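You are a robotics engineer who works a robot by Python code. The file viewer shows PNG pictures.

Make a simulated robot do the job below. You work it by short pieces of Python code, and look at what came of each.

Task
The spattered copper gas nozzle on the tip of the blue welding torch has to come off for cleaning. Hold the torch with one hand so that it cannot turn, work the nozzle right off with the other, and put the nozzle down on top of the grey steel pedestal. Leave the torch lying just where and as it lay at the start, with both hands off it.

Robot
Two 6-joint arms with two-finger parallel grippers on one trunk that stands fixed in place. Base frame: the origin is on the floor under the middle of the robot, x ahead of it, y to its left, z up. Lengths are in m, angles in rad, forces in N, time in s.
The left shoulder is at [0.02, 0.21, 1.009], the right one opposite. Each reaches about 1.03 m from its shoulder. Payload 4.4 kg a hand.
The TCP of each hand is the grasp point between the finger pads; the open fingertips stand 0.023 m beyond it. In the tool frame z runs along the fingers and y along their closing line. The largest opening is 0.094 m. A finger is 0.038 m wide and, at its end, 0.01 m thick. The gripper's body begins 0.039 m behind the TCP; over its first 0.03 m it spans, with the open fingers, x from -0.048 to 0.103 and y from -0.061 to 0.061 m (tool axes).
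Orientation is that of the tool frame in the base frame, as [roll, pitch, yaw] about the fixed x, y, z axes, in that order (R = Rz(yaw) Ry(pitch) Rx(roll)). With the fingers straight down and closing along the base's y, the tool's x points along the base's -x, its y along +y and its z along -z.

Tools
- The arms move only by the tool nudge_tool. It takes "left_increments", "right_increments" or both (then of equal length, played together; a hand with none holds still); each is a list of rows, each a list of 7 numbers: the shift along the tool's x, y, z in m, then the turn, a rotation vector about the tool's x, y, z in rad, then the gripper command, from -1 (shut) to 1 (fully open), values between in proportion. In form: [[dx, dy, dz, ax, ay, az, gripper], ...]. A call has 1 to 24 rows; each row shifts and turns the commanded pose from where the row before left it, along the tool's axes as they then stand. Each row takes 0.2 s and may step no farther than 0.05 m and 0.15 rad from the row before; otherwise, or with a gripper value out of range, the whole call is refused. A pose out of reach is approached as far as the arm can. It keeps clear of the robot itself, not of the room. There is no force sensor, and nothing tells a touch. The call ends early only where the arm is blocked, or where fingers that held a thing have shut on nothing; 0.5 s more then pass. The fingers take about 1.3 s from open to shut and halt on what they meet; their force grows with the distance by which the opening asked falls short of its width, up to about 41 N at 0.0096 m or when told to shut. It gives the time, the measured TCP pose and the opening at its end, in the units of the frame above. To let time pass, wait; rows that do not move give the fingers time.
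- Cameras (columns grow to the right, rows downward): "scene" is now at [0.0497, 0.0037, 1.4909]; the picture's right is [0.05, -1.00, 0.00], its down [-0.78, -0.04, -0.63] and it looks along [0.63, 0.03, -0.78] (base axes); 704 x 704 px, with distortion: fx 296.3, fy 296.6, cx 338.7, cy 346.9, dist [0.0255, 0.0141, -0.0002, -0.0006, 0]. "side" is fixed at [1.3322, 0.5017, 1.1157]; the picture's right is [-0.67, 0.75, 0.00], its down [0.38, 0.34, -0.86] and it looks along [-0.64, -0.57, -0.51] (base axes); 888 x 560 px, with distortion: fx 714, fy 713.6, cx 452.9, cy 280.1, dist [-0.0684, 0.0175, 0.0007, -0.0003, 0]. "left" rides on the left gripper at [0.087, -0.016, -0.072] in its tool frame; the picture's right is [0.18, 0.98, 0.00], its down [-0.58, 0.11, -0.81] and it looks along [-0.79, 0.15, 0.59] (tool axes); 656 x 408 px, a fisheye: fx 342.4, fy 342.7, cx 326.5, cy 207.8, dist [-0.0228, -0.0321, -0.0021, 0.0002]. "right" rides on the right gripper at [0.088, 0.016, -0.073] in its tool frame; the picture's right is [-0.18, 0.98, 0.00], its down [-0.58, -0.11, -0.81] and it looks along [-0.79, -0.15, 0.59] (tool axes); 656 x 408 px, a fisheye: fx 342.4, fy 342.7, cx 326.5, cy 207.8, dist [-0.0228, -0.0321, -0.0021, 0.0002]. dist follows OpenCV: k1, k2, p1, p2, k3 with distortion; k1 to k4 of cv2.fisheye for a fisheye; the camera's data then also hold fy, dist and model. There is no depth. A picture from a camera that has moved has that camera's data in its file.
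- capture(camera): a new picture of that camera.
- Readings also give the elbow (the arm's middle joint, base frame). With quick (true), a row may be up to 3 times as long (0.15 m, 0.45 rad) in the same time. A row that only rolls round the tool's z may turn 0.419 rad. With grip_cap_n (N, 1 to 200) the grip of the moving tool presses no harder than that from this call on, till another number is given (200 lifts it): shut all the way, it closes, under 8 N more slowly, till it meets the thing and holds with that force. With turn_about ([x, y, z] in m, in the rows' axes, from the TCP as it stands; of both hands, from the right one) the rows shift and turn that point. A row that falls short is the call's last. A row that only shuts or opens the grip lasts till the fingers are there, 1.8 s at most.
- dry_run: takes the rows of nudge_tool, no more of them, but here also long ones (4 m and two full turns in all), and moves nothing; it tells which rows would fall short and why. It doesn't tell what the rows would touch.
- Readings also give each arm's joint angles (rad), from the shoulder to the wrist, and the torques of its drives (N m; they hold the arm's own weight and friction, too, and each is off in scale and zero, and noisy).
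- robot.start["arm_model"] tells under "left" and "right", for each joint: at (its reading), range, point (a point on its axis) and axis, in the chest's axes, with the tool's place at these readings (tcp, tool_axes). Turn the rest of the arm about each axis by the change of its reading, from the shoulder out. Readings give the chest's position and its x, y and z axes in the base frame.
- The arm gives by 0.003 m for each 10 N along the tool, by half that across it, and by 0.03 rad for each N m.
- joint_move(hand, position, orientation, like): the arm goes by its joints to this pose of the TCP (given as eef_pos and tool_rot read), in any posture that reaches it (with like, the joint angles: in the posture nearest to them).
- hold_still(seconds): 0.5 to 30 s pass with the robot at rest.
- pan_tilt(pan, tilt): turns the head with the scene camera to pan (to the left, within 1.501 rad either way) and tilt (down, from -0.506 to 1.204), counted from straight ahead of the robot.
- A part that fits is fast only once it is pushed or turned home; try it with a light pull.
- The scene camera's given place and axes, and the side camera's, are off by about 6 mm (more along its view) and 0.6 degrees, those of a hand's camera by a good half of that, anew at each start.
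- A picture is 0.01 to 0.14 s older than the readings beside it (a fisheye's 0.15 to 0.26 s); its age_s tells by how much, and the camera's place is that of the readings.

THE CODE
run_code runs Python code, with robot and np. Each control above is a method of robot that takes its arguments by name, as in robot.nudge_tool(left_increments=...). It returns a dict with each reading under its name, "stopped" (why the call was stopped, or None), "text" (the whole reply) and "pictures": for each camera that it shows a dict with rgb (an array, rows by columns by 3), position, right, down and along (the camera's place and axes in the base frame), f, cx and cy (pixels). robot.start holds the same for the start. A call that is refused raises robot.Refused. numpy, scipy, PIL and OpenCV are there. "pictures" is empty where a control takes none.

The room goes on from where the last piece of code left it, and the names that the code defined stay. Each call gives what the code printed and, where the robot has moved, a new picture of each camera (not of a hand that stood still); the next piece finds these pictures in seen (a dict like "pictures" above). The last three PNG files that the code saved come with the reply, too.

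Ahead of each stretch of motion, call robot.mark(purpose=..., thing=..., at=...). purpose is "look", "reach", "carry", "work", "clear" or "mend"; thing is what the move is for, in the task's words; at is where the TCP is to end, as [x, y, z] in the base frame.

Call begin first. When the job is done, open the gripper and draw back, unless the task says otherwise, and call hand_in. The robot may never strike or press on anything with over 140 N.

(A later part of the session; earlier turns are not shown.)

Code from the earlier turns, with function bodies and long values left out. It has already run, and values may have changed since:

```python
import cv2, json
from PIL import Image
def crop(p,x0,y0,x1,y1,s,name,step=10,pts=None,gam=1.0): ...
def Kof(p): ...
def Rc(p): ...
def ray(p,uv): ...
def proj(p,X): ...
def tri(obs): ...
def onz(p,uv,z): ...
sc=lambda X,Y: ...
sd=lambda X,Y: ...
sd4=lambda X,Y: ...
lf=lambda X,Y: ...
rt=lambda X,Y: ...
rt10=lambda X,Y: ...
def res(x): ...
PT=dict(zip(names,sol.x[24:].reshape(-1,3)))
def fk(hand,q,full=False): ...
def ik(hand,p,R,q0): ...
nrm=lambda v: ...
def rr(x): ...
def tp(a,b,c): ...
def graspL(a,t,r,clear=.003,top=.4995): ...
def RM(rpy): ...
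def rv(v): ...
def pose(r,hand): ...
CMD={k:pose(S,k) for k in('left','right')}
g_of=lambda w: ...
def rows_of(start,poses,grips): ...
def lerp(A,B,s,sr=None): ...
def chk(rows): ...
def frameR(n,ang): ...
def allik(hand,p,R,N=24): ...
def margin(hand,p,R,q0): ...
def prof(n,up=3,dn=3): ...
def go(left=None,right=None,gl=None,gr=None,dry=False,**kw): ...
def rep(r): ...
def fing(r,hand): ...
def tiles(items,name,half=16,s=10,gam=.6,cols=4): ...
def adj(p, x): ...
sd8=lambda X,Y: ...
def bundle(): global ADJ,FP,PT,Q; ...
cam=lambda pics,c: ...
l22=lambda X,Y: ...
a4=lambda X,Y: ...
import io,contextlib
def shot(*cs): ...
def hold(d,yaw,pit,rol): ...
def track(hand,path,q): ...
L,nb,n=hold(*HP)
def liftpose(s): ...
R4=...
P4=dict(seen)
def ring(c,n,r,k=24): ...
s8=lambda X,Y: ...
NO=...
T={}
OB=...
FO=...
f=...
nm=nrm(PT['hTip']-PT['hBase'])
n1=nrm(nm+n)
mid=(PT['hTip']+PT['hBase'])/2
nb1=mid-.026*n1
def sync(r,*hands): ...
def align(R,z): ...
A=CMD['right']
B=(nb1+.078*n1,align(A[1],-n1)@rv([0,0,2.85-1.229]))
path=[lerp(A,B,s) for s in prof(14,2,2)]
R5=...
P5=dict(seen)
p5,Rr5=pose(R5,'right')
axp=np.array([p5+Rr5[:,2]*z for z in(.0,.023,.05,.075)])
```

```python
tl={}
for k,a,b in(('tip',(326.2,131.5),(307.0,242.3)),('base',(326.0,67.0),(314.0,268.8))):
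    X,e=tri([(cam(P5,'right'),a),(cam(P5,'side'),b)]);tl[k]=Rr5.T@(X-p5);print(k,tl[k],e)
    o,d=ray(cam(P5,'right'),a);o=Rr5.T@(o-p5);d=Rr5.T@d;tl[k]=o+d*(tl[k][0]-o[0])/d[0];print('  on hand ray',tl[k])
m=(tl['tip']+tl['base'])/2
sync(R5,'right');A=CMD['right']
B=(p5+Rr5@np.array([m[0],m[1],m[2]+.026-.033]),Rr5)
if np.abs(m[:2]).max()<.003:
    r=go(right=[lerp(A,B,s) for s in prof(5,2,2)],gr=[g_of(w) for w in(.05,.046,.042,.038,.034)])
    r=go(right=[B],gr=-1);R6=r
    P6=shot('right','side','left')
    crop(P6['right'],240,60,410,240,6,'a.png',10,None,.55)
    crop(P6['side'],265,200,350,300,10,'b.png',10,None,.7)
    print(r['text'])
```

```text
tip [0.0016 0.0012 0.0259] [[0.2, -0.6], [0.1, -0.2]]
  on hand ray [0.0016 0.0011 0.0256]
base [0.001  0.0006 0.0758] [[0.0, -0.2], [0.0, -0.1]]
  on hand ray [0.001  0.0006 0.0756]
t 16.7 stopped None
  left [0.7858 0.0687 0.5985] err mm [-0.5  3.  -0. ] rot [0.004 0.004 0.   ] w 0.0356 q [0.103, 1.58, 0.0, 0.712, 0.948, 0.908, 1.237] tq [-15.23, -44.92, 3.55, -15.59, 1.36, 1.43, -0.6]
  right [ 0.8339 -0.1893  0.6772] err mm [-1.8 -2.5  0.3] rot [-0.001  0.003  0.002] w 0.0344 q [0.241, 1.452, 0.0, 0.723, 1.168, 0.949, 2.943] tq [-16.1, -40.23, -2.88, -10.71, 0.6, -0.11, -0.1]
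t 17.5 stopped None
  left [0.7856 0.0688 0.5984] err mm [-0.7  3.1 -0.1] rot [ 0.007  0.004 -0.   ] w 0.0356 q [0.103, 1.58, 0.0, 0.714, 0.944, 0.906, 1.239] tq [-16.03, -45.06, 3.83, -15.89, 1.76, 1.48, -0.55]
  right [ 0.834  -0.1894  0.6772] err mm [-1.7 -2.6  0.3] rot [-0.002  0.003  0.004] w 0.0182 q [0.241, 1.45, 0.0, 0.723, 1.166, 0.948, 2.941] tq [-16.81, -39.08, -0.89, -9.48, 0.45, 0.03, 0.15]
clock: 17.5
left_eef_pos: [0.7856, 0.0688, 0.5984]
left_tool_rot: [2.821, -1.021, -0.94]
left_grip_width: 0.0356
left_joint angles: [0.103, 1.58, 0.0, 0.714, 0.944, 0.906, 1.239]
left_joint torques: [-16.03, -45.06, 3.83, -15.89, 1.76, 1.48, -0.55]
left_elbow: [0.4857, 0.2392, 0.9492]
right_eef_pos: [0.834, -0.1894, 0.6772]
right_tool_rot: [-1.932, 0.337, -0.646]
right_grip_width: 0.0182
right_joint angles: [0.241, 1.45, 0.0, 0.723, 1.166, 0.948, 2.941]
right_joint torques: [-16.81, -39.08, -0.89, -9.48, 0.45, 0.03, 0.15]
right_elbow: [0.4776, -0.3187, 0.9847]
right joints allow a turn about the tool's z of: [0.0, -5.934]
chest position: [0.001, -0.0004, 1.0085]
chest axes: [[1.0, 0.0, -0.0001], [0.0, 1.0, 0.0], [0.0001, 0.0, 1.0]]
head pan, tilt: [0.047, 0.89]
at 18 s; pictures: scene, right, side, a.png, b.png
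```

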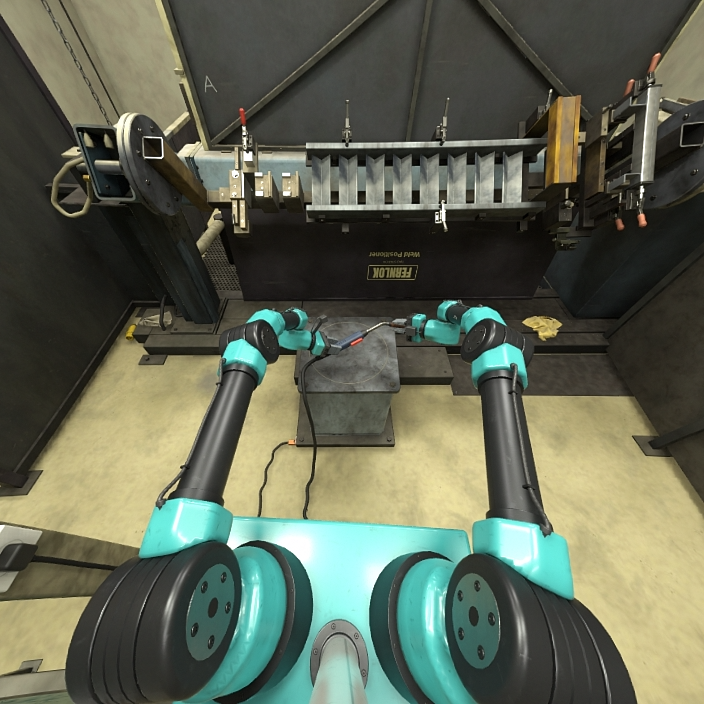

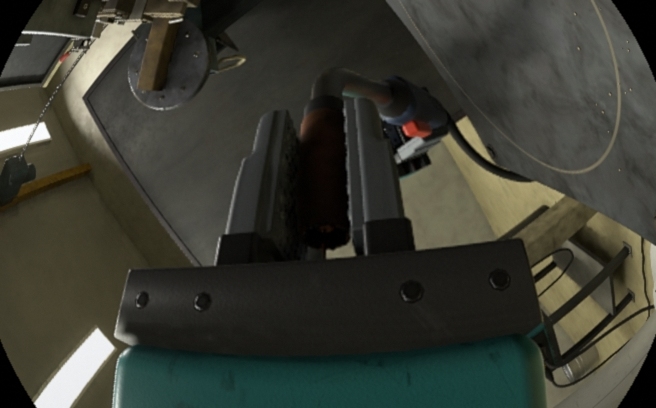

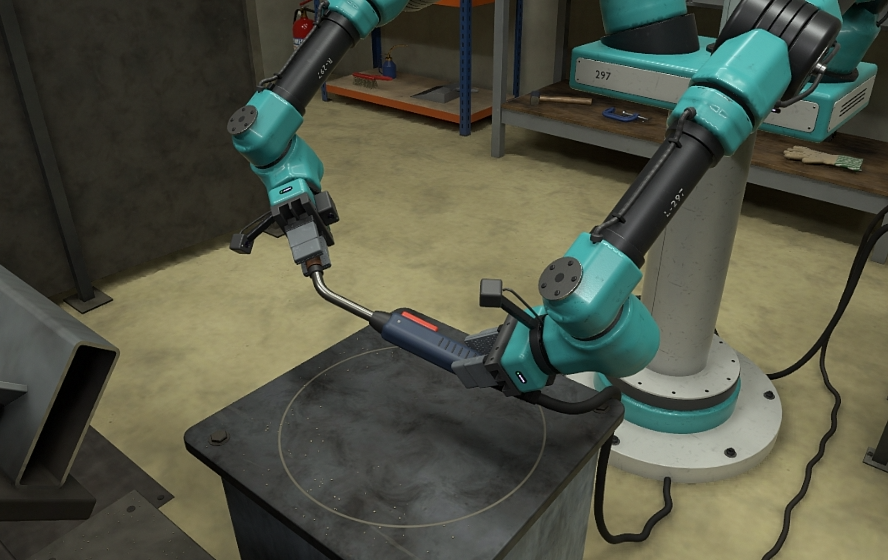

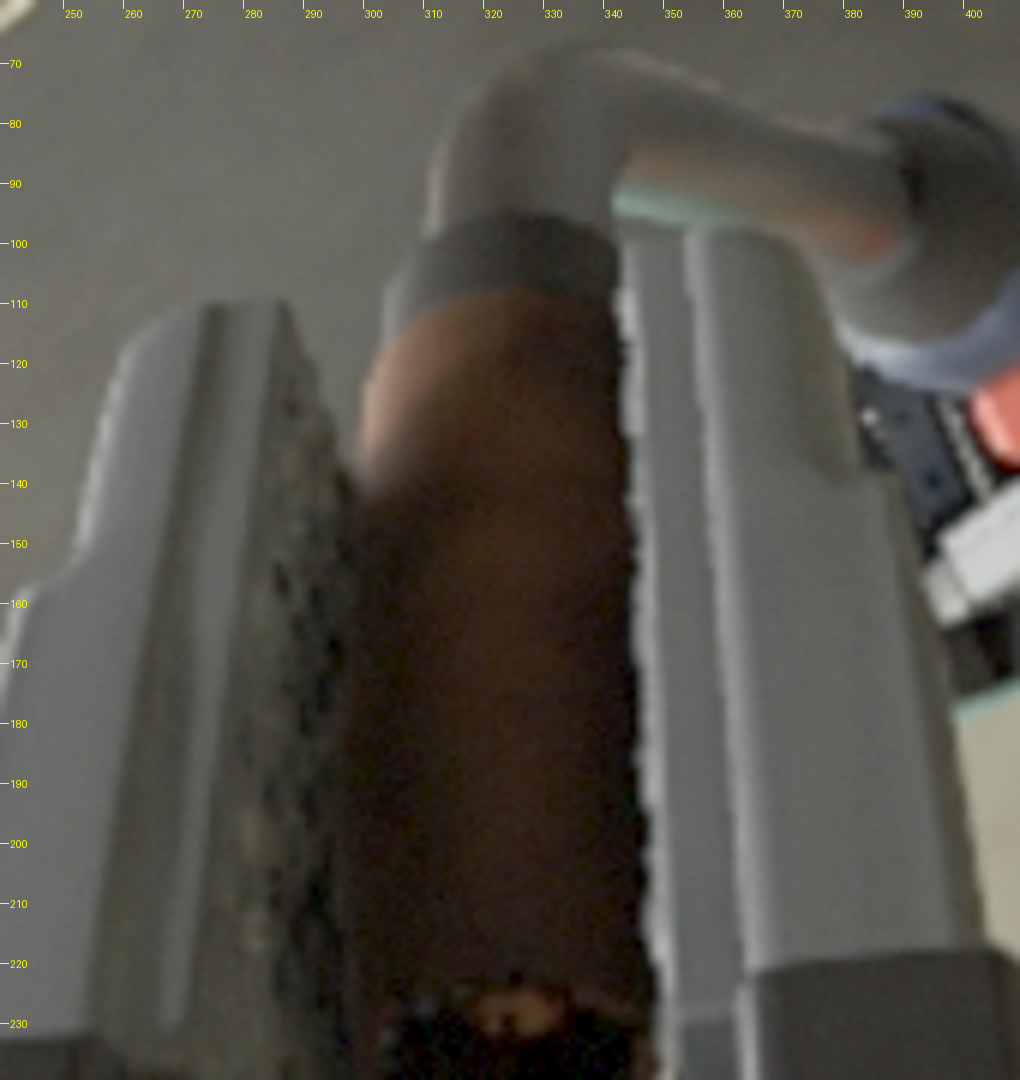

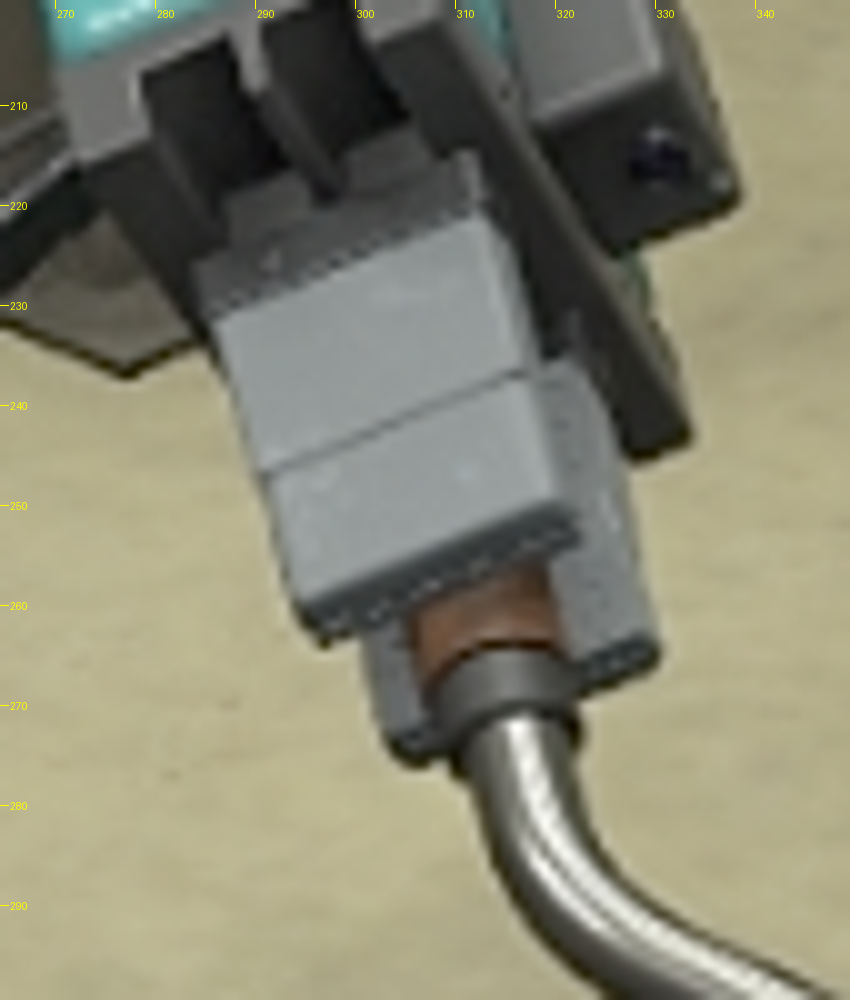

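```python
def twist(angs,pull):
    p,R=CMD['right'];tot=np.sum(np.abs(angs));out=[];a=0;c=0
    for d in angs:
        a+=d;c+=abs(d);out.append((p-R[:,2]*pull*c/tot,R@rv([0,0,a])))
    return out
NG=CMD['right']
def views():
    Pn=shot('right','side','left')
    crop(Pn['right'],250,55,400,255,5,'t1.jpg',10,None,.55);crop(Pn['side'],265,200,350,300,10,'t2.jpg',10,None,.7)
    a,b=Image.open('t1.jpg'),Image.open('t2.jpg');o=Image.new('RGB',(a.width+b.width,1000));o.paste(a,(0,0));o.paste(b,(a.width,0));o.save('a.png');return Pn
path=twist([-.06,-.1]+[-.145]*9+[-.1],.0015)
robot.mark(purpose='work',thing='copper gas nozzle',at=path[-1][0].tolist())
r=go(right=path);R7=r;P7=views()
```

```text
t 20.3 stopped None
  left [0.7856 0.0655 0.5976] err mm [-0.7 -0.2 -0.9] rot [ 0.01   0.002 -0.002] w 0.0356 q [0.101, 1.58, 0.0, 0.714, 0.944, 0.906, 1.236] tq [-14.64, -45.78, 4.34, -16.05, 1.57, 1.14, -0.49]
  right [ 0.8345 -0.1874  0.6776] err mm [-0.5  0.6  0.2] rot [-0.001  0.012  0.004] w 0.0175 q [0.241, 1.447, 0.0, 0.728, 1.162, 0.949, 1.386] tq [-15.61, -39.79, -1.87, -10.55, 0.36, -0.2, 0.05]
at 20 s; pictures: scene, right, side, a.png
```

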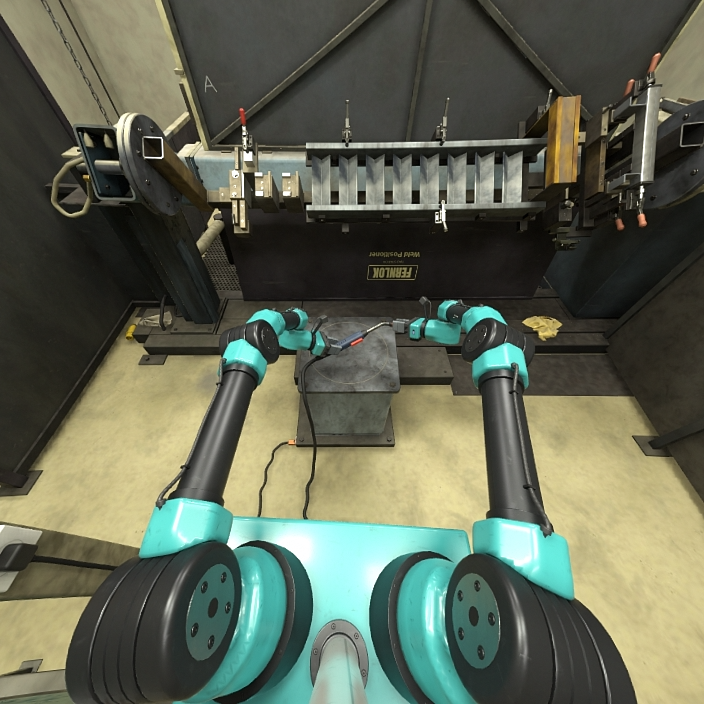

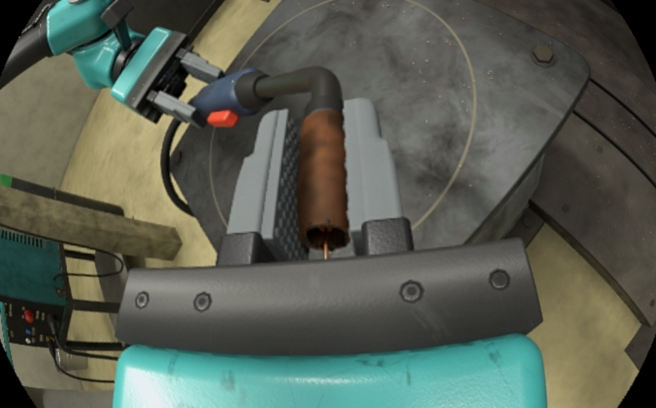

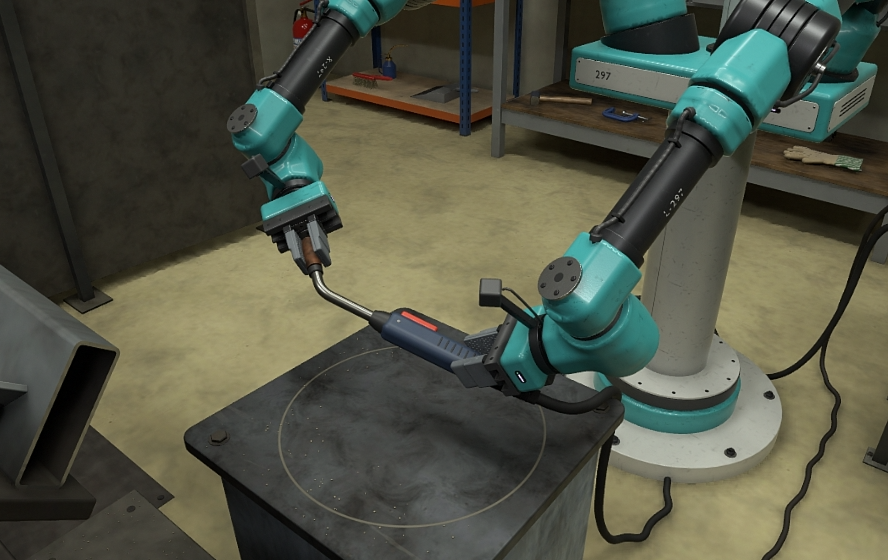

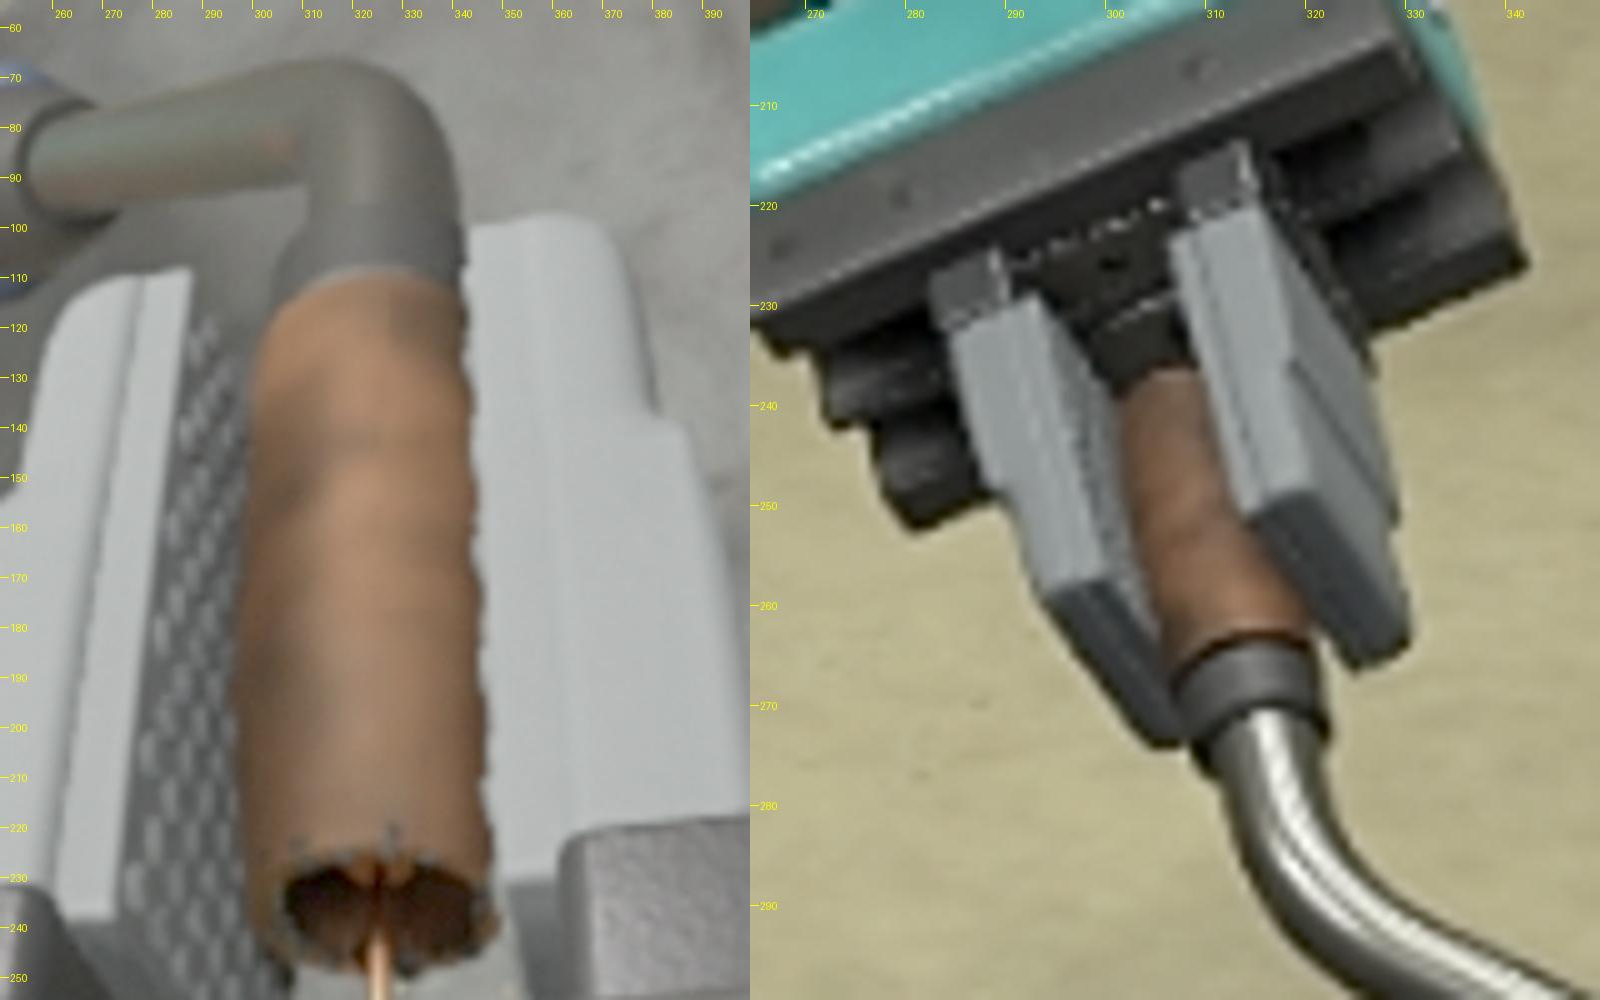

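```python
path=twist([-.1]+[-.145]*12+[-.1],.004)
r=go(right=path);R8=r;P8=views()
```

```text
t 23.5 stopped None
  left [0.7859 0.065  0.5978] err mm [-0.4 -0.7 -0.7] rot [ 0.007  0.002 -0.001] w 0.0356 q [0.101, 1.58, 0.0, 0.714, 0.946, 0.904, 1.236] tq [-13.79, -46.34, 4.08, -15.5, 1.28, 1.17, -0.55]
  right [ 0.8312 -0.1906  0.6778] err mm [-1.9  0.7 -0.9] rot [0.    0.008 0.008] w 0.0175 q [0.246, 1.442, 0.0, 0.738, 1.166, 0.953, -0.564] tq [-14.29, -40.97, -1.7, -9.98, 0.45, -0.43, -0.1]
at 24 s; pictures: scene, right, side, a.png
```

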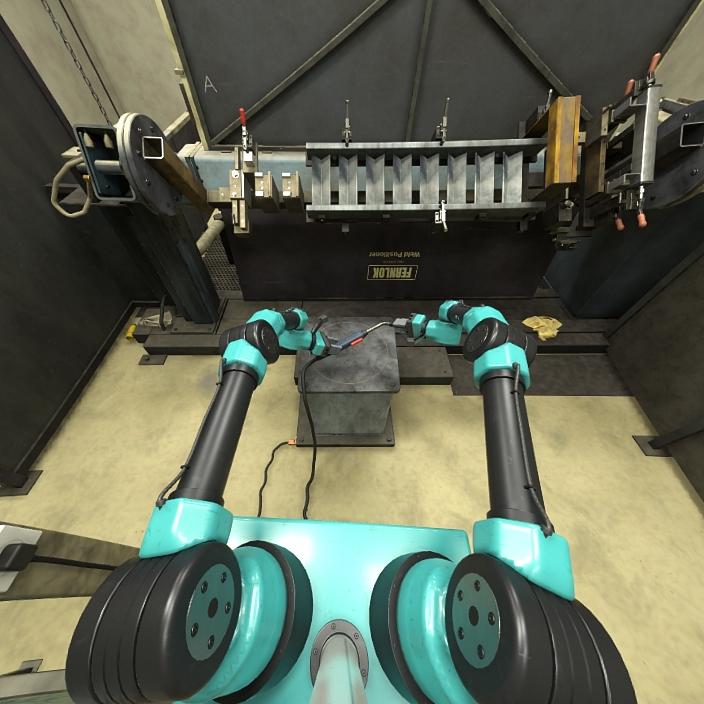

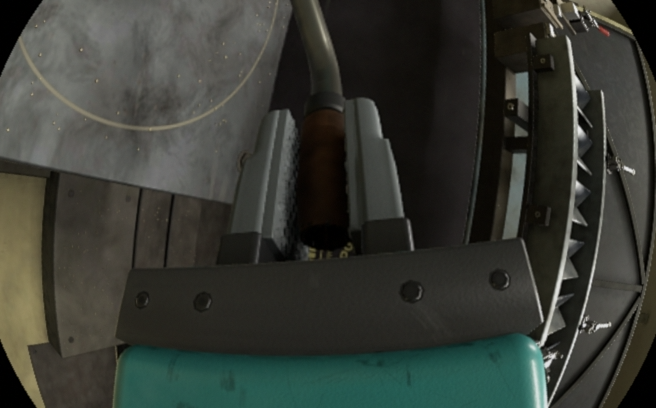

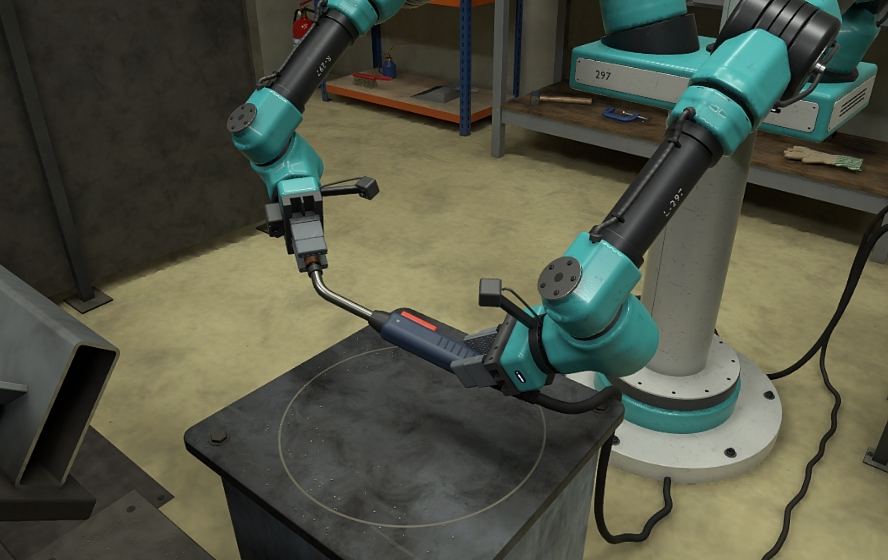

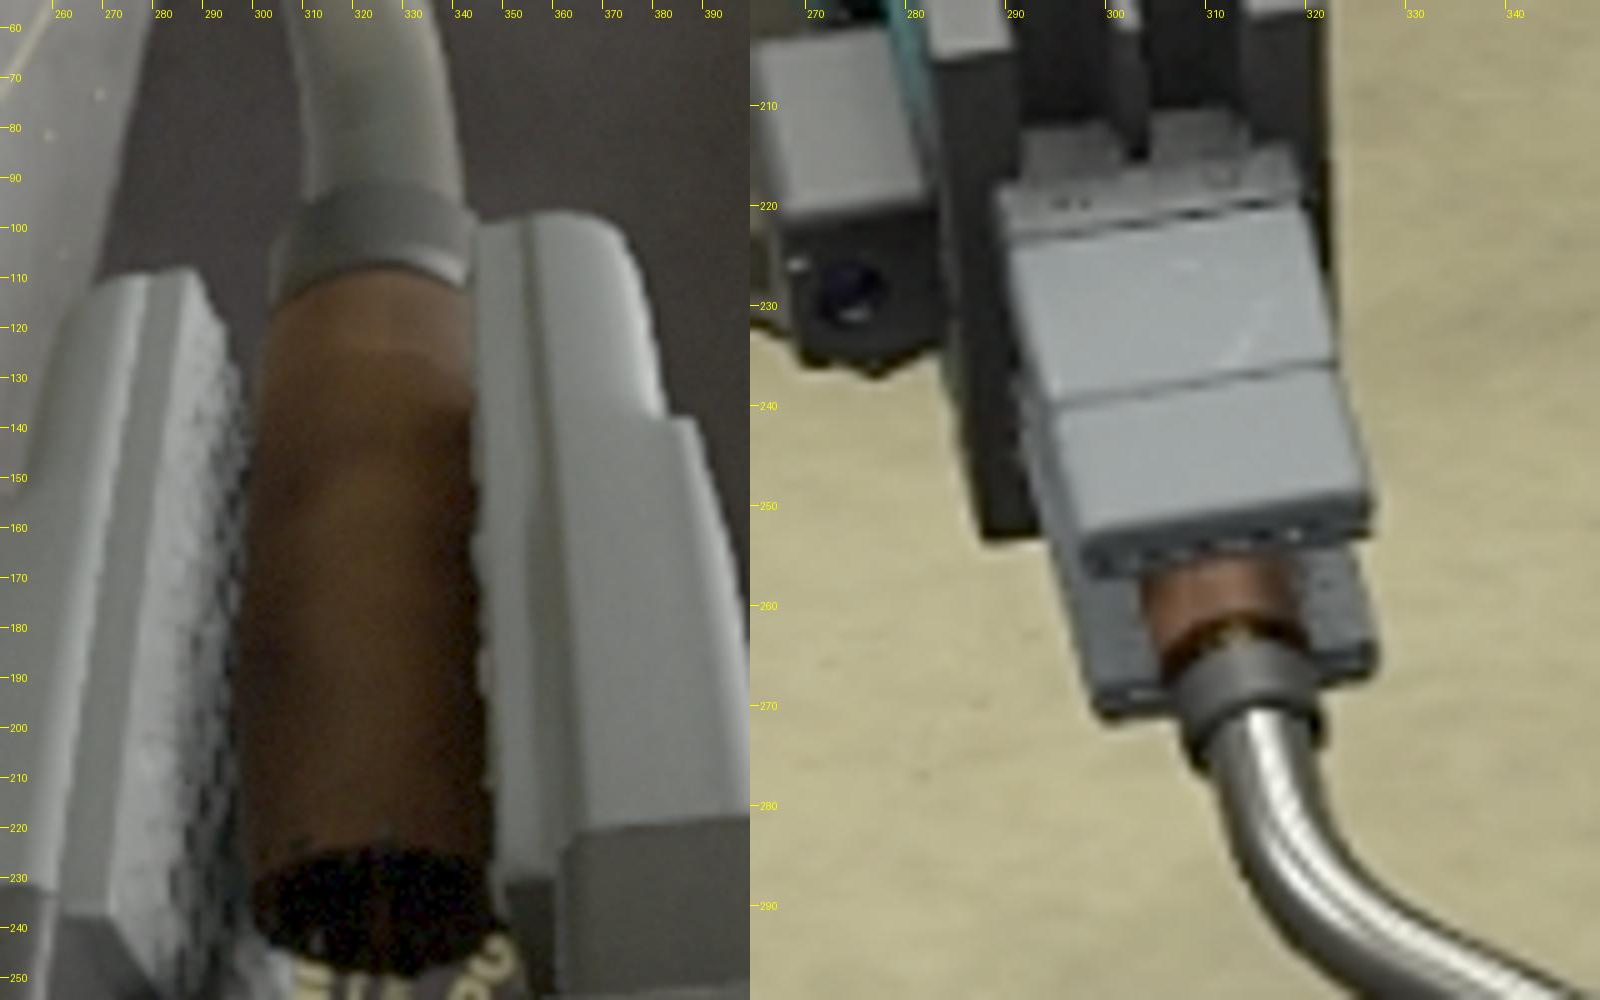

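```python
path=twist([-.1]+[-.14]*5+[-.1],.008)
r=go(right=path);R9=r;P9=views()
```

```text
t 25.3 stopped None
  left [0.7861 0.0666 0.5981] err mm [-0.2  0.9 -0.4] rot [0.005 0.003 0.004] w 0.0356 q [0.103, 1.58, 0.0, 0.714, 0.948, 0.906, 1.237] tq [-15.9, -45.18, 4.0, -15.61, 1.53, 1.43, -0.54]
  right [ 0.8285 -0.1983  0.6817] err mm [-0.8 -0.5  0.4] rot [-0.002  0.004  0.009] w 0.0198 q [0.255, 1.426, 0.0, 0.759, 1.166, 0.955, -1.48] tq [-17.05, -39.47, -0.87, -10.42, 0.79, -0.24, 0.01]
at 25 s; pictures: scene, right, side, a.png
```

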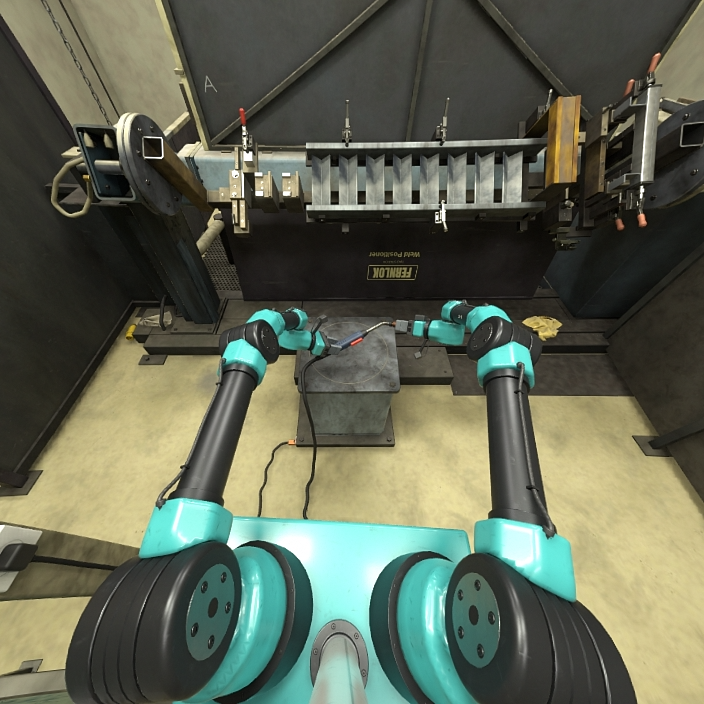

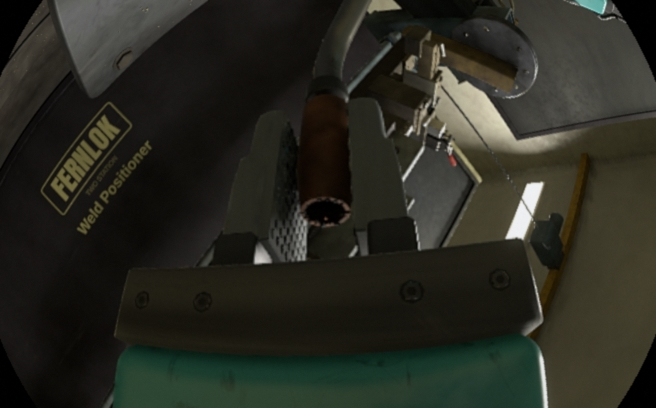

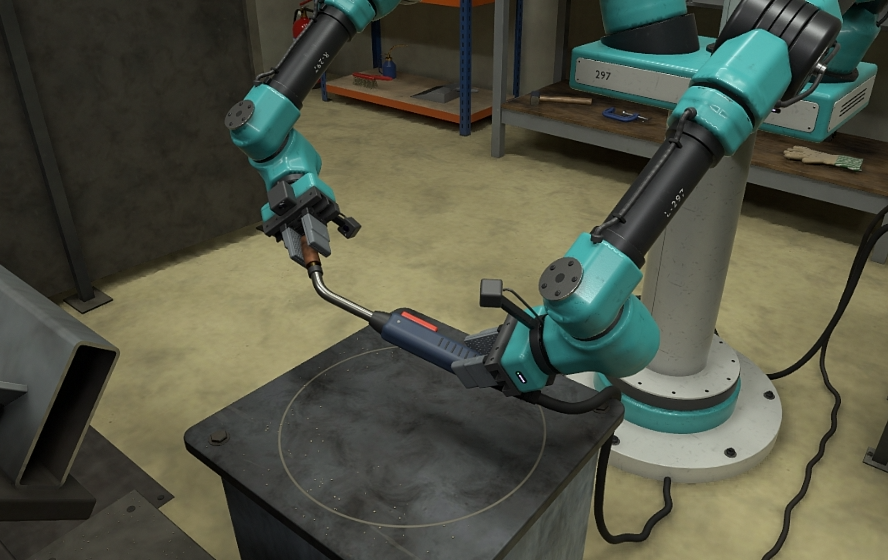

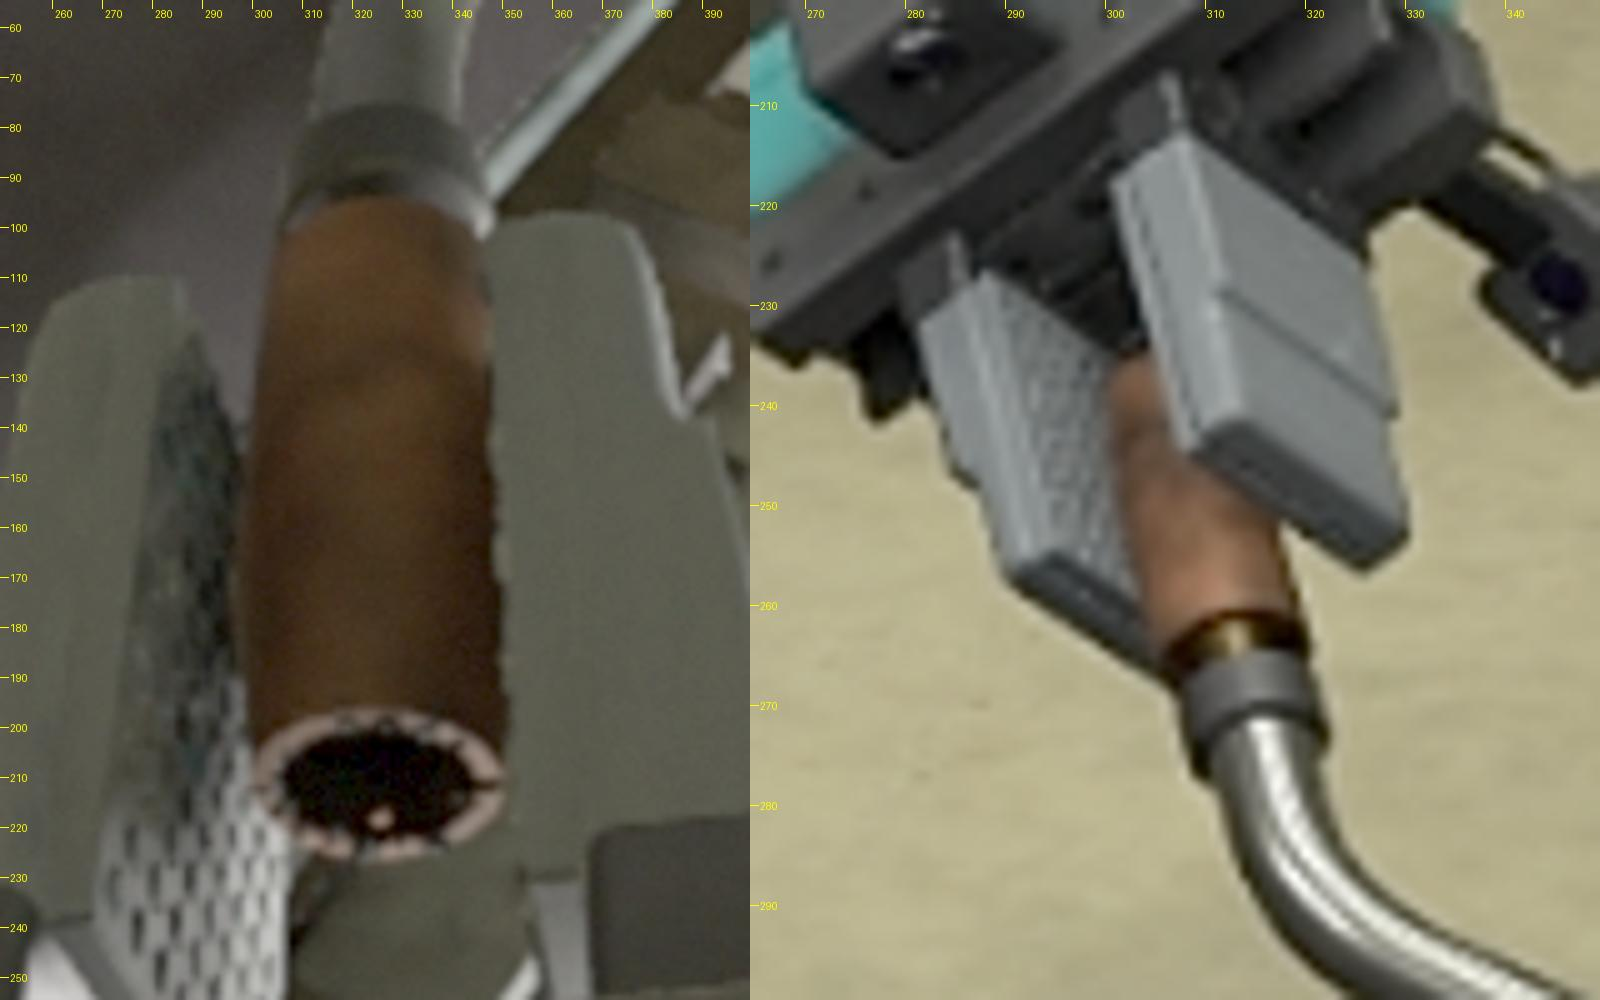

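```python
print(R9['text'])
c=robot.capture(camera='right');print(c['text'])
ims=[]
for Pn in(P6,P7,P8,P9,c['pictures']):
    a=Pn['right']['rgb'][70:260,290:360].astype(float)
    ref=np.percentile(a[60:130,15:50,0],90)
    a=np.clip(a/ref*200,0,255).astype(np.uint8);ims.append(cv2.resize(a,None,fx=4.5,fy=4.5,interpolation=cv2.INTER_CUBIC))
Image.fromarray(np.hstack(ims)).save('a.png')
ims=[cv2.resize((255*(Pn['side']['rgb'][228:290,295:330]/255.)**.7).astype(np.uint8),None,fx=9,fy=9,interpolation=cv2.INTER_CUBIC) for Pn in(P5,P6,P7,P8,P9)]
Image.fromarray(np.hstack(ims)).save('b.png')
ims=[cv2.resize(Pn['left']['rgb'][0:260,230:440],None,fx=3,fy=3,interpolation=cv2.INTER_CUBIC) for Pn in(P6,P9)]
Image.fromarray(np.hstack(ims)).save('c.png')
```

```text
clock: 25.3
left_eef_pos: [0.7861, 0.0666, 0.5981]
left_tool_rot: [2.821, -1.023, -0.936]
left_grip_width: 0.0356
left_joint angles: [0.103, 1.58, 0.0, 0.714, 0.948, 0.906, 1.237]
left_joint torques: [-15.9, -45.18, 4.0, -15.61, 1.53, 1.43, -0.54]
left_elbow: [0.4849, 0.2414, 0.9514]
right_eef_pos: [0.8285, -0.1983, 0.6817]
right_tool_rot: [2.092, 0.834, 3.027]
right_grip_width: 0.0198
right_joint angles: [0.255, 1.426, 0.0, 0.759, 1.166, 0.955, -1.48]
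right_joint torques: [-17.05, -39.47, -0.87, -10.42, 0.79, -0.24, 0.01]
right_elbow: [0.4732, -0.3283, 0.9941]
right joints allow a turn about the tool's z of: [4.363, -1.396]
chest position: [0.001, -0.0004, 1.0085]
chest axes: [[1.0, 0.0, -0.0001], [0.0, 1.0, 0.0], [0.0001, 0.0, 1.0]]
head pan, tilt: [0.047, 0.89]
taken
at 25 s; pictures: a.png, b.png, c.png
```

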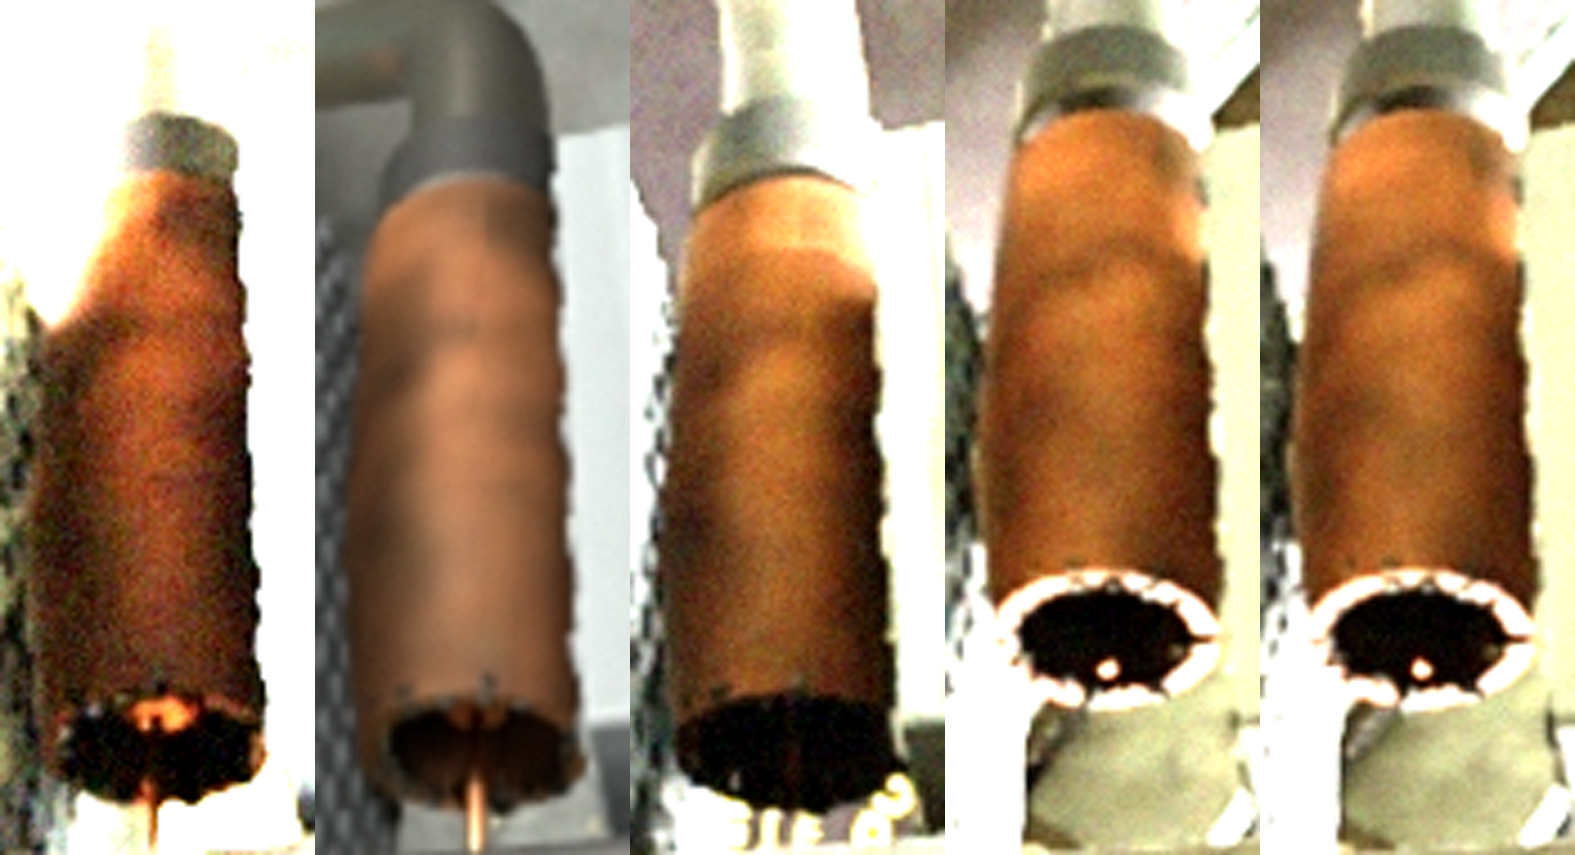

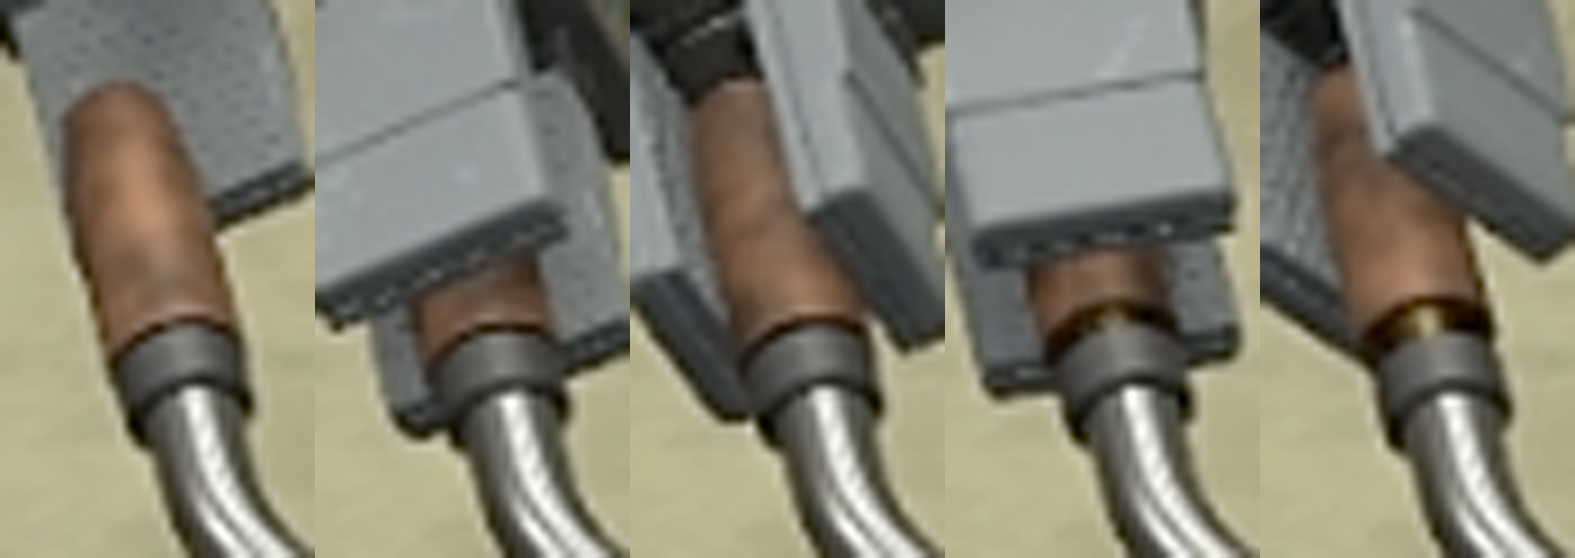

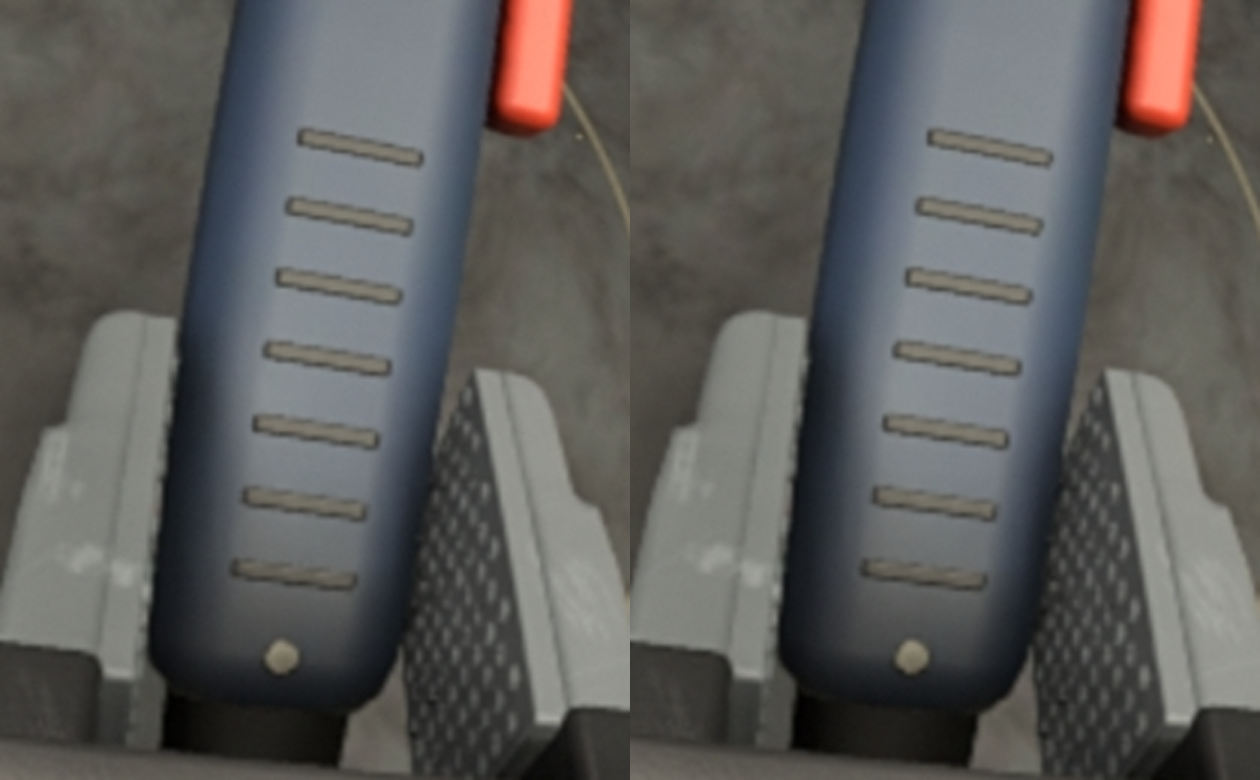

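```python
path=twist([-.1]+[-.145]*7+[-.1],.0025)
r=go(right=path);R10=r;P10=views()
```

```text
t 27.6 stopped None
  left [0.7863 0.0656 0.5986] err mm [-0.  -0.1  0.1] rot [ 0.004 -0.002 -0.   ] w 0.0356 q [0.103, 1.58, 0.0, 0.712, 0.951, 0.908, 1.23] tq [-13.94, -46.21, 3.5, -16.08, 1.27, 1.43, -0.5]
  right [ 0.8269 -0.1993  0.6817] err mm [-1.2  0.5 -0.5] rot [-0.     0.008  0.003] w 0.0184 q [0.257, 1.419, 0.0, 0.771, 1.171, 0.951, -2.697] tq [-15.19, -40.66, -1.07, -10.98, 0.48, -0.55, -0.21]
at 28 s; pictures: scene, right, side, a.png
```

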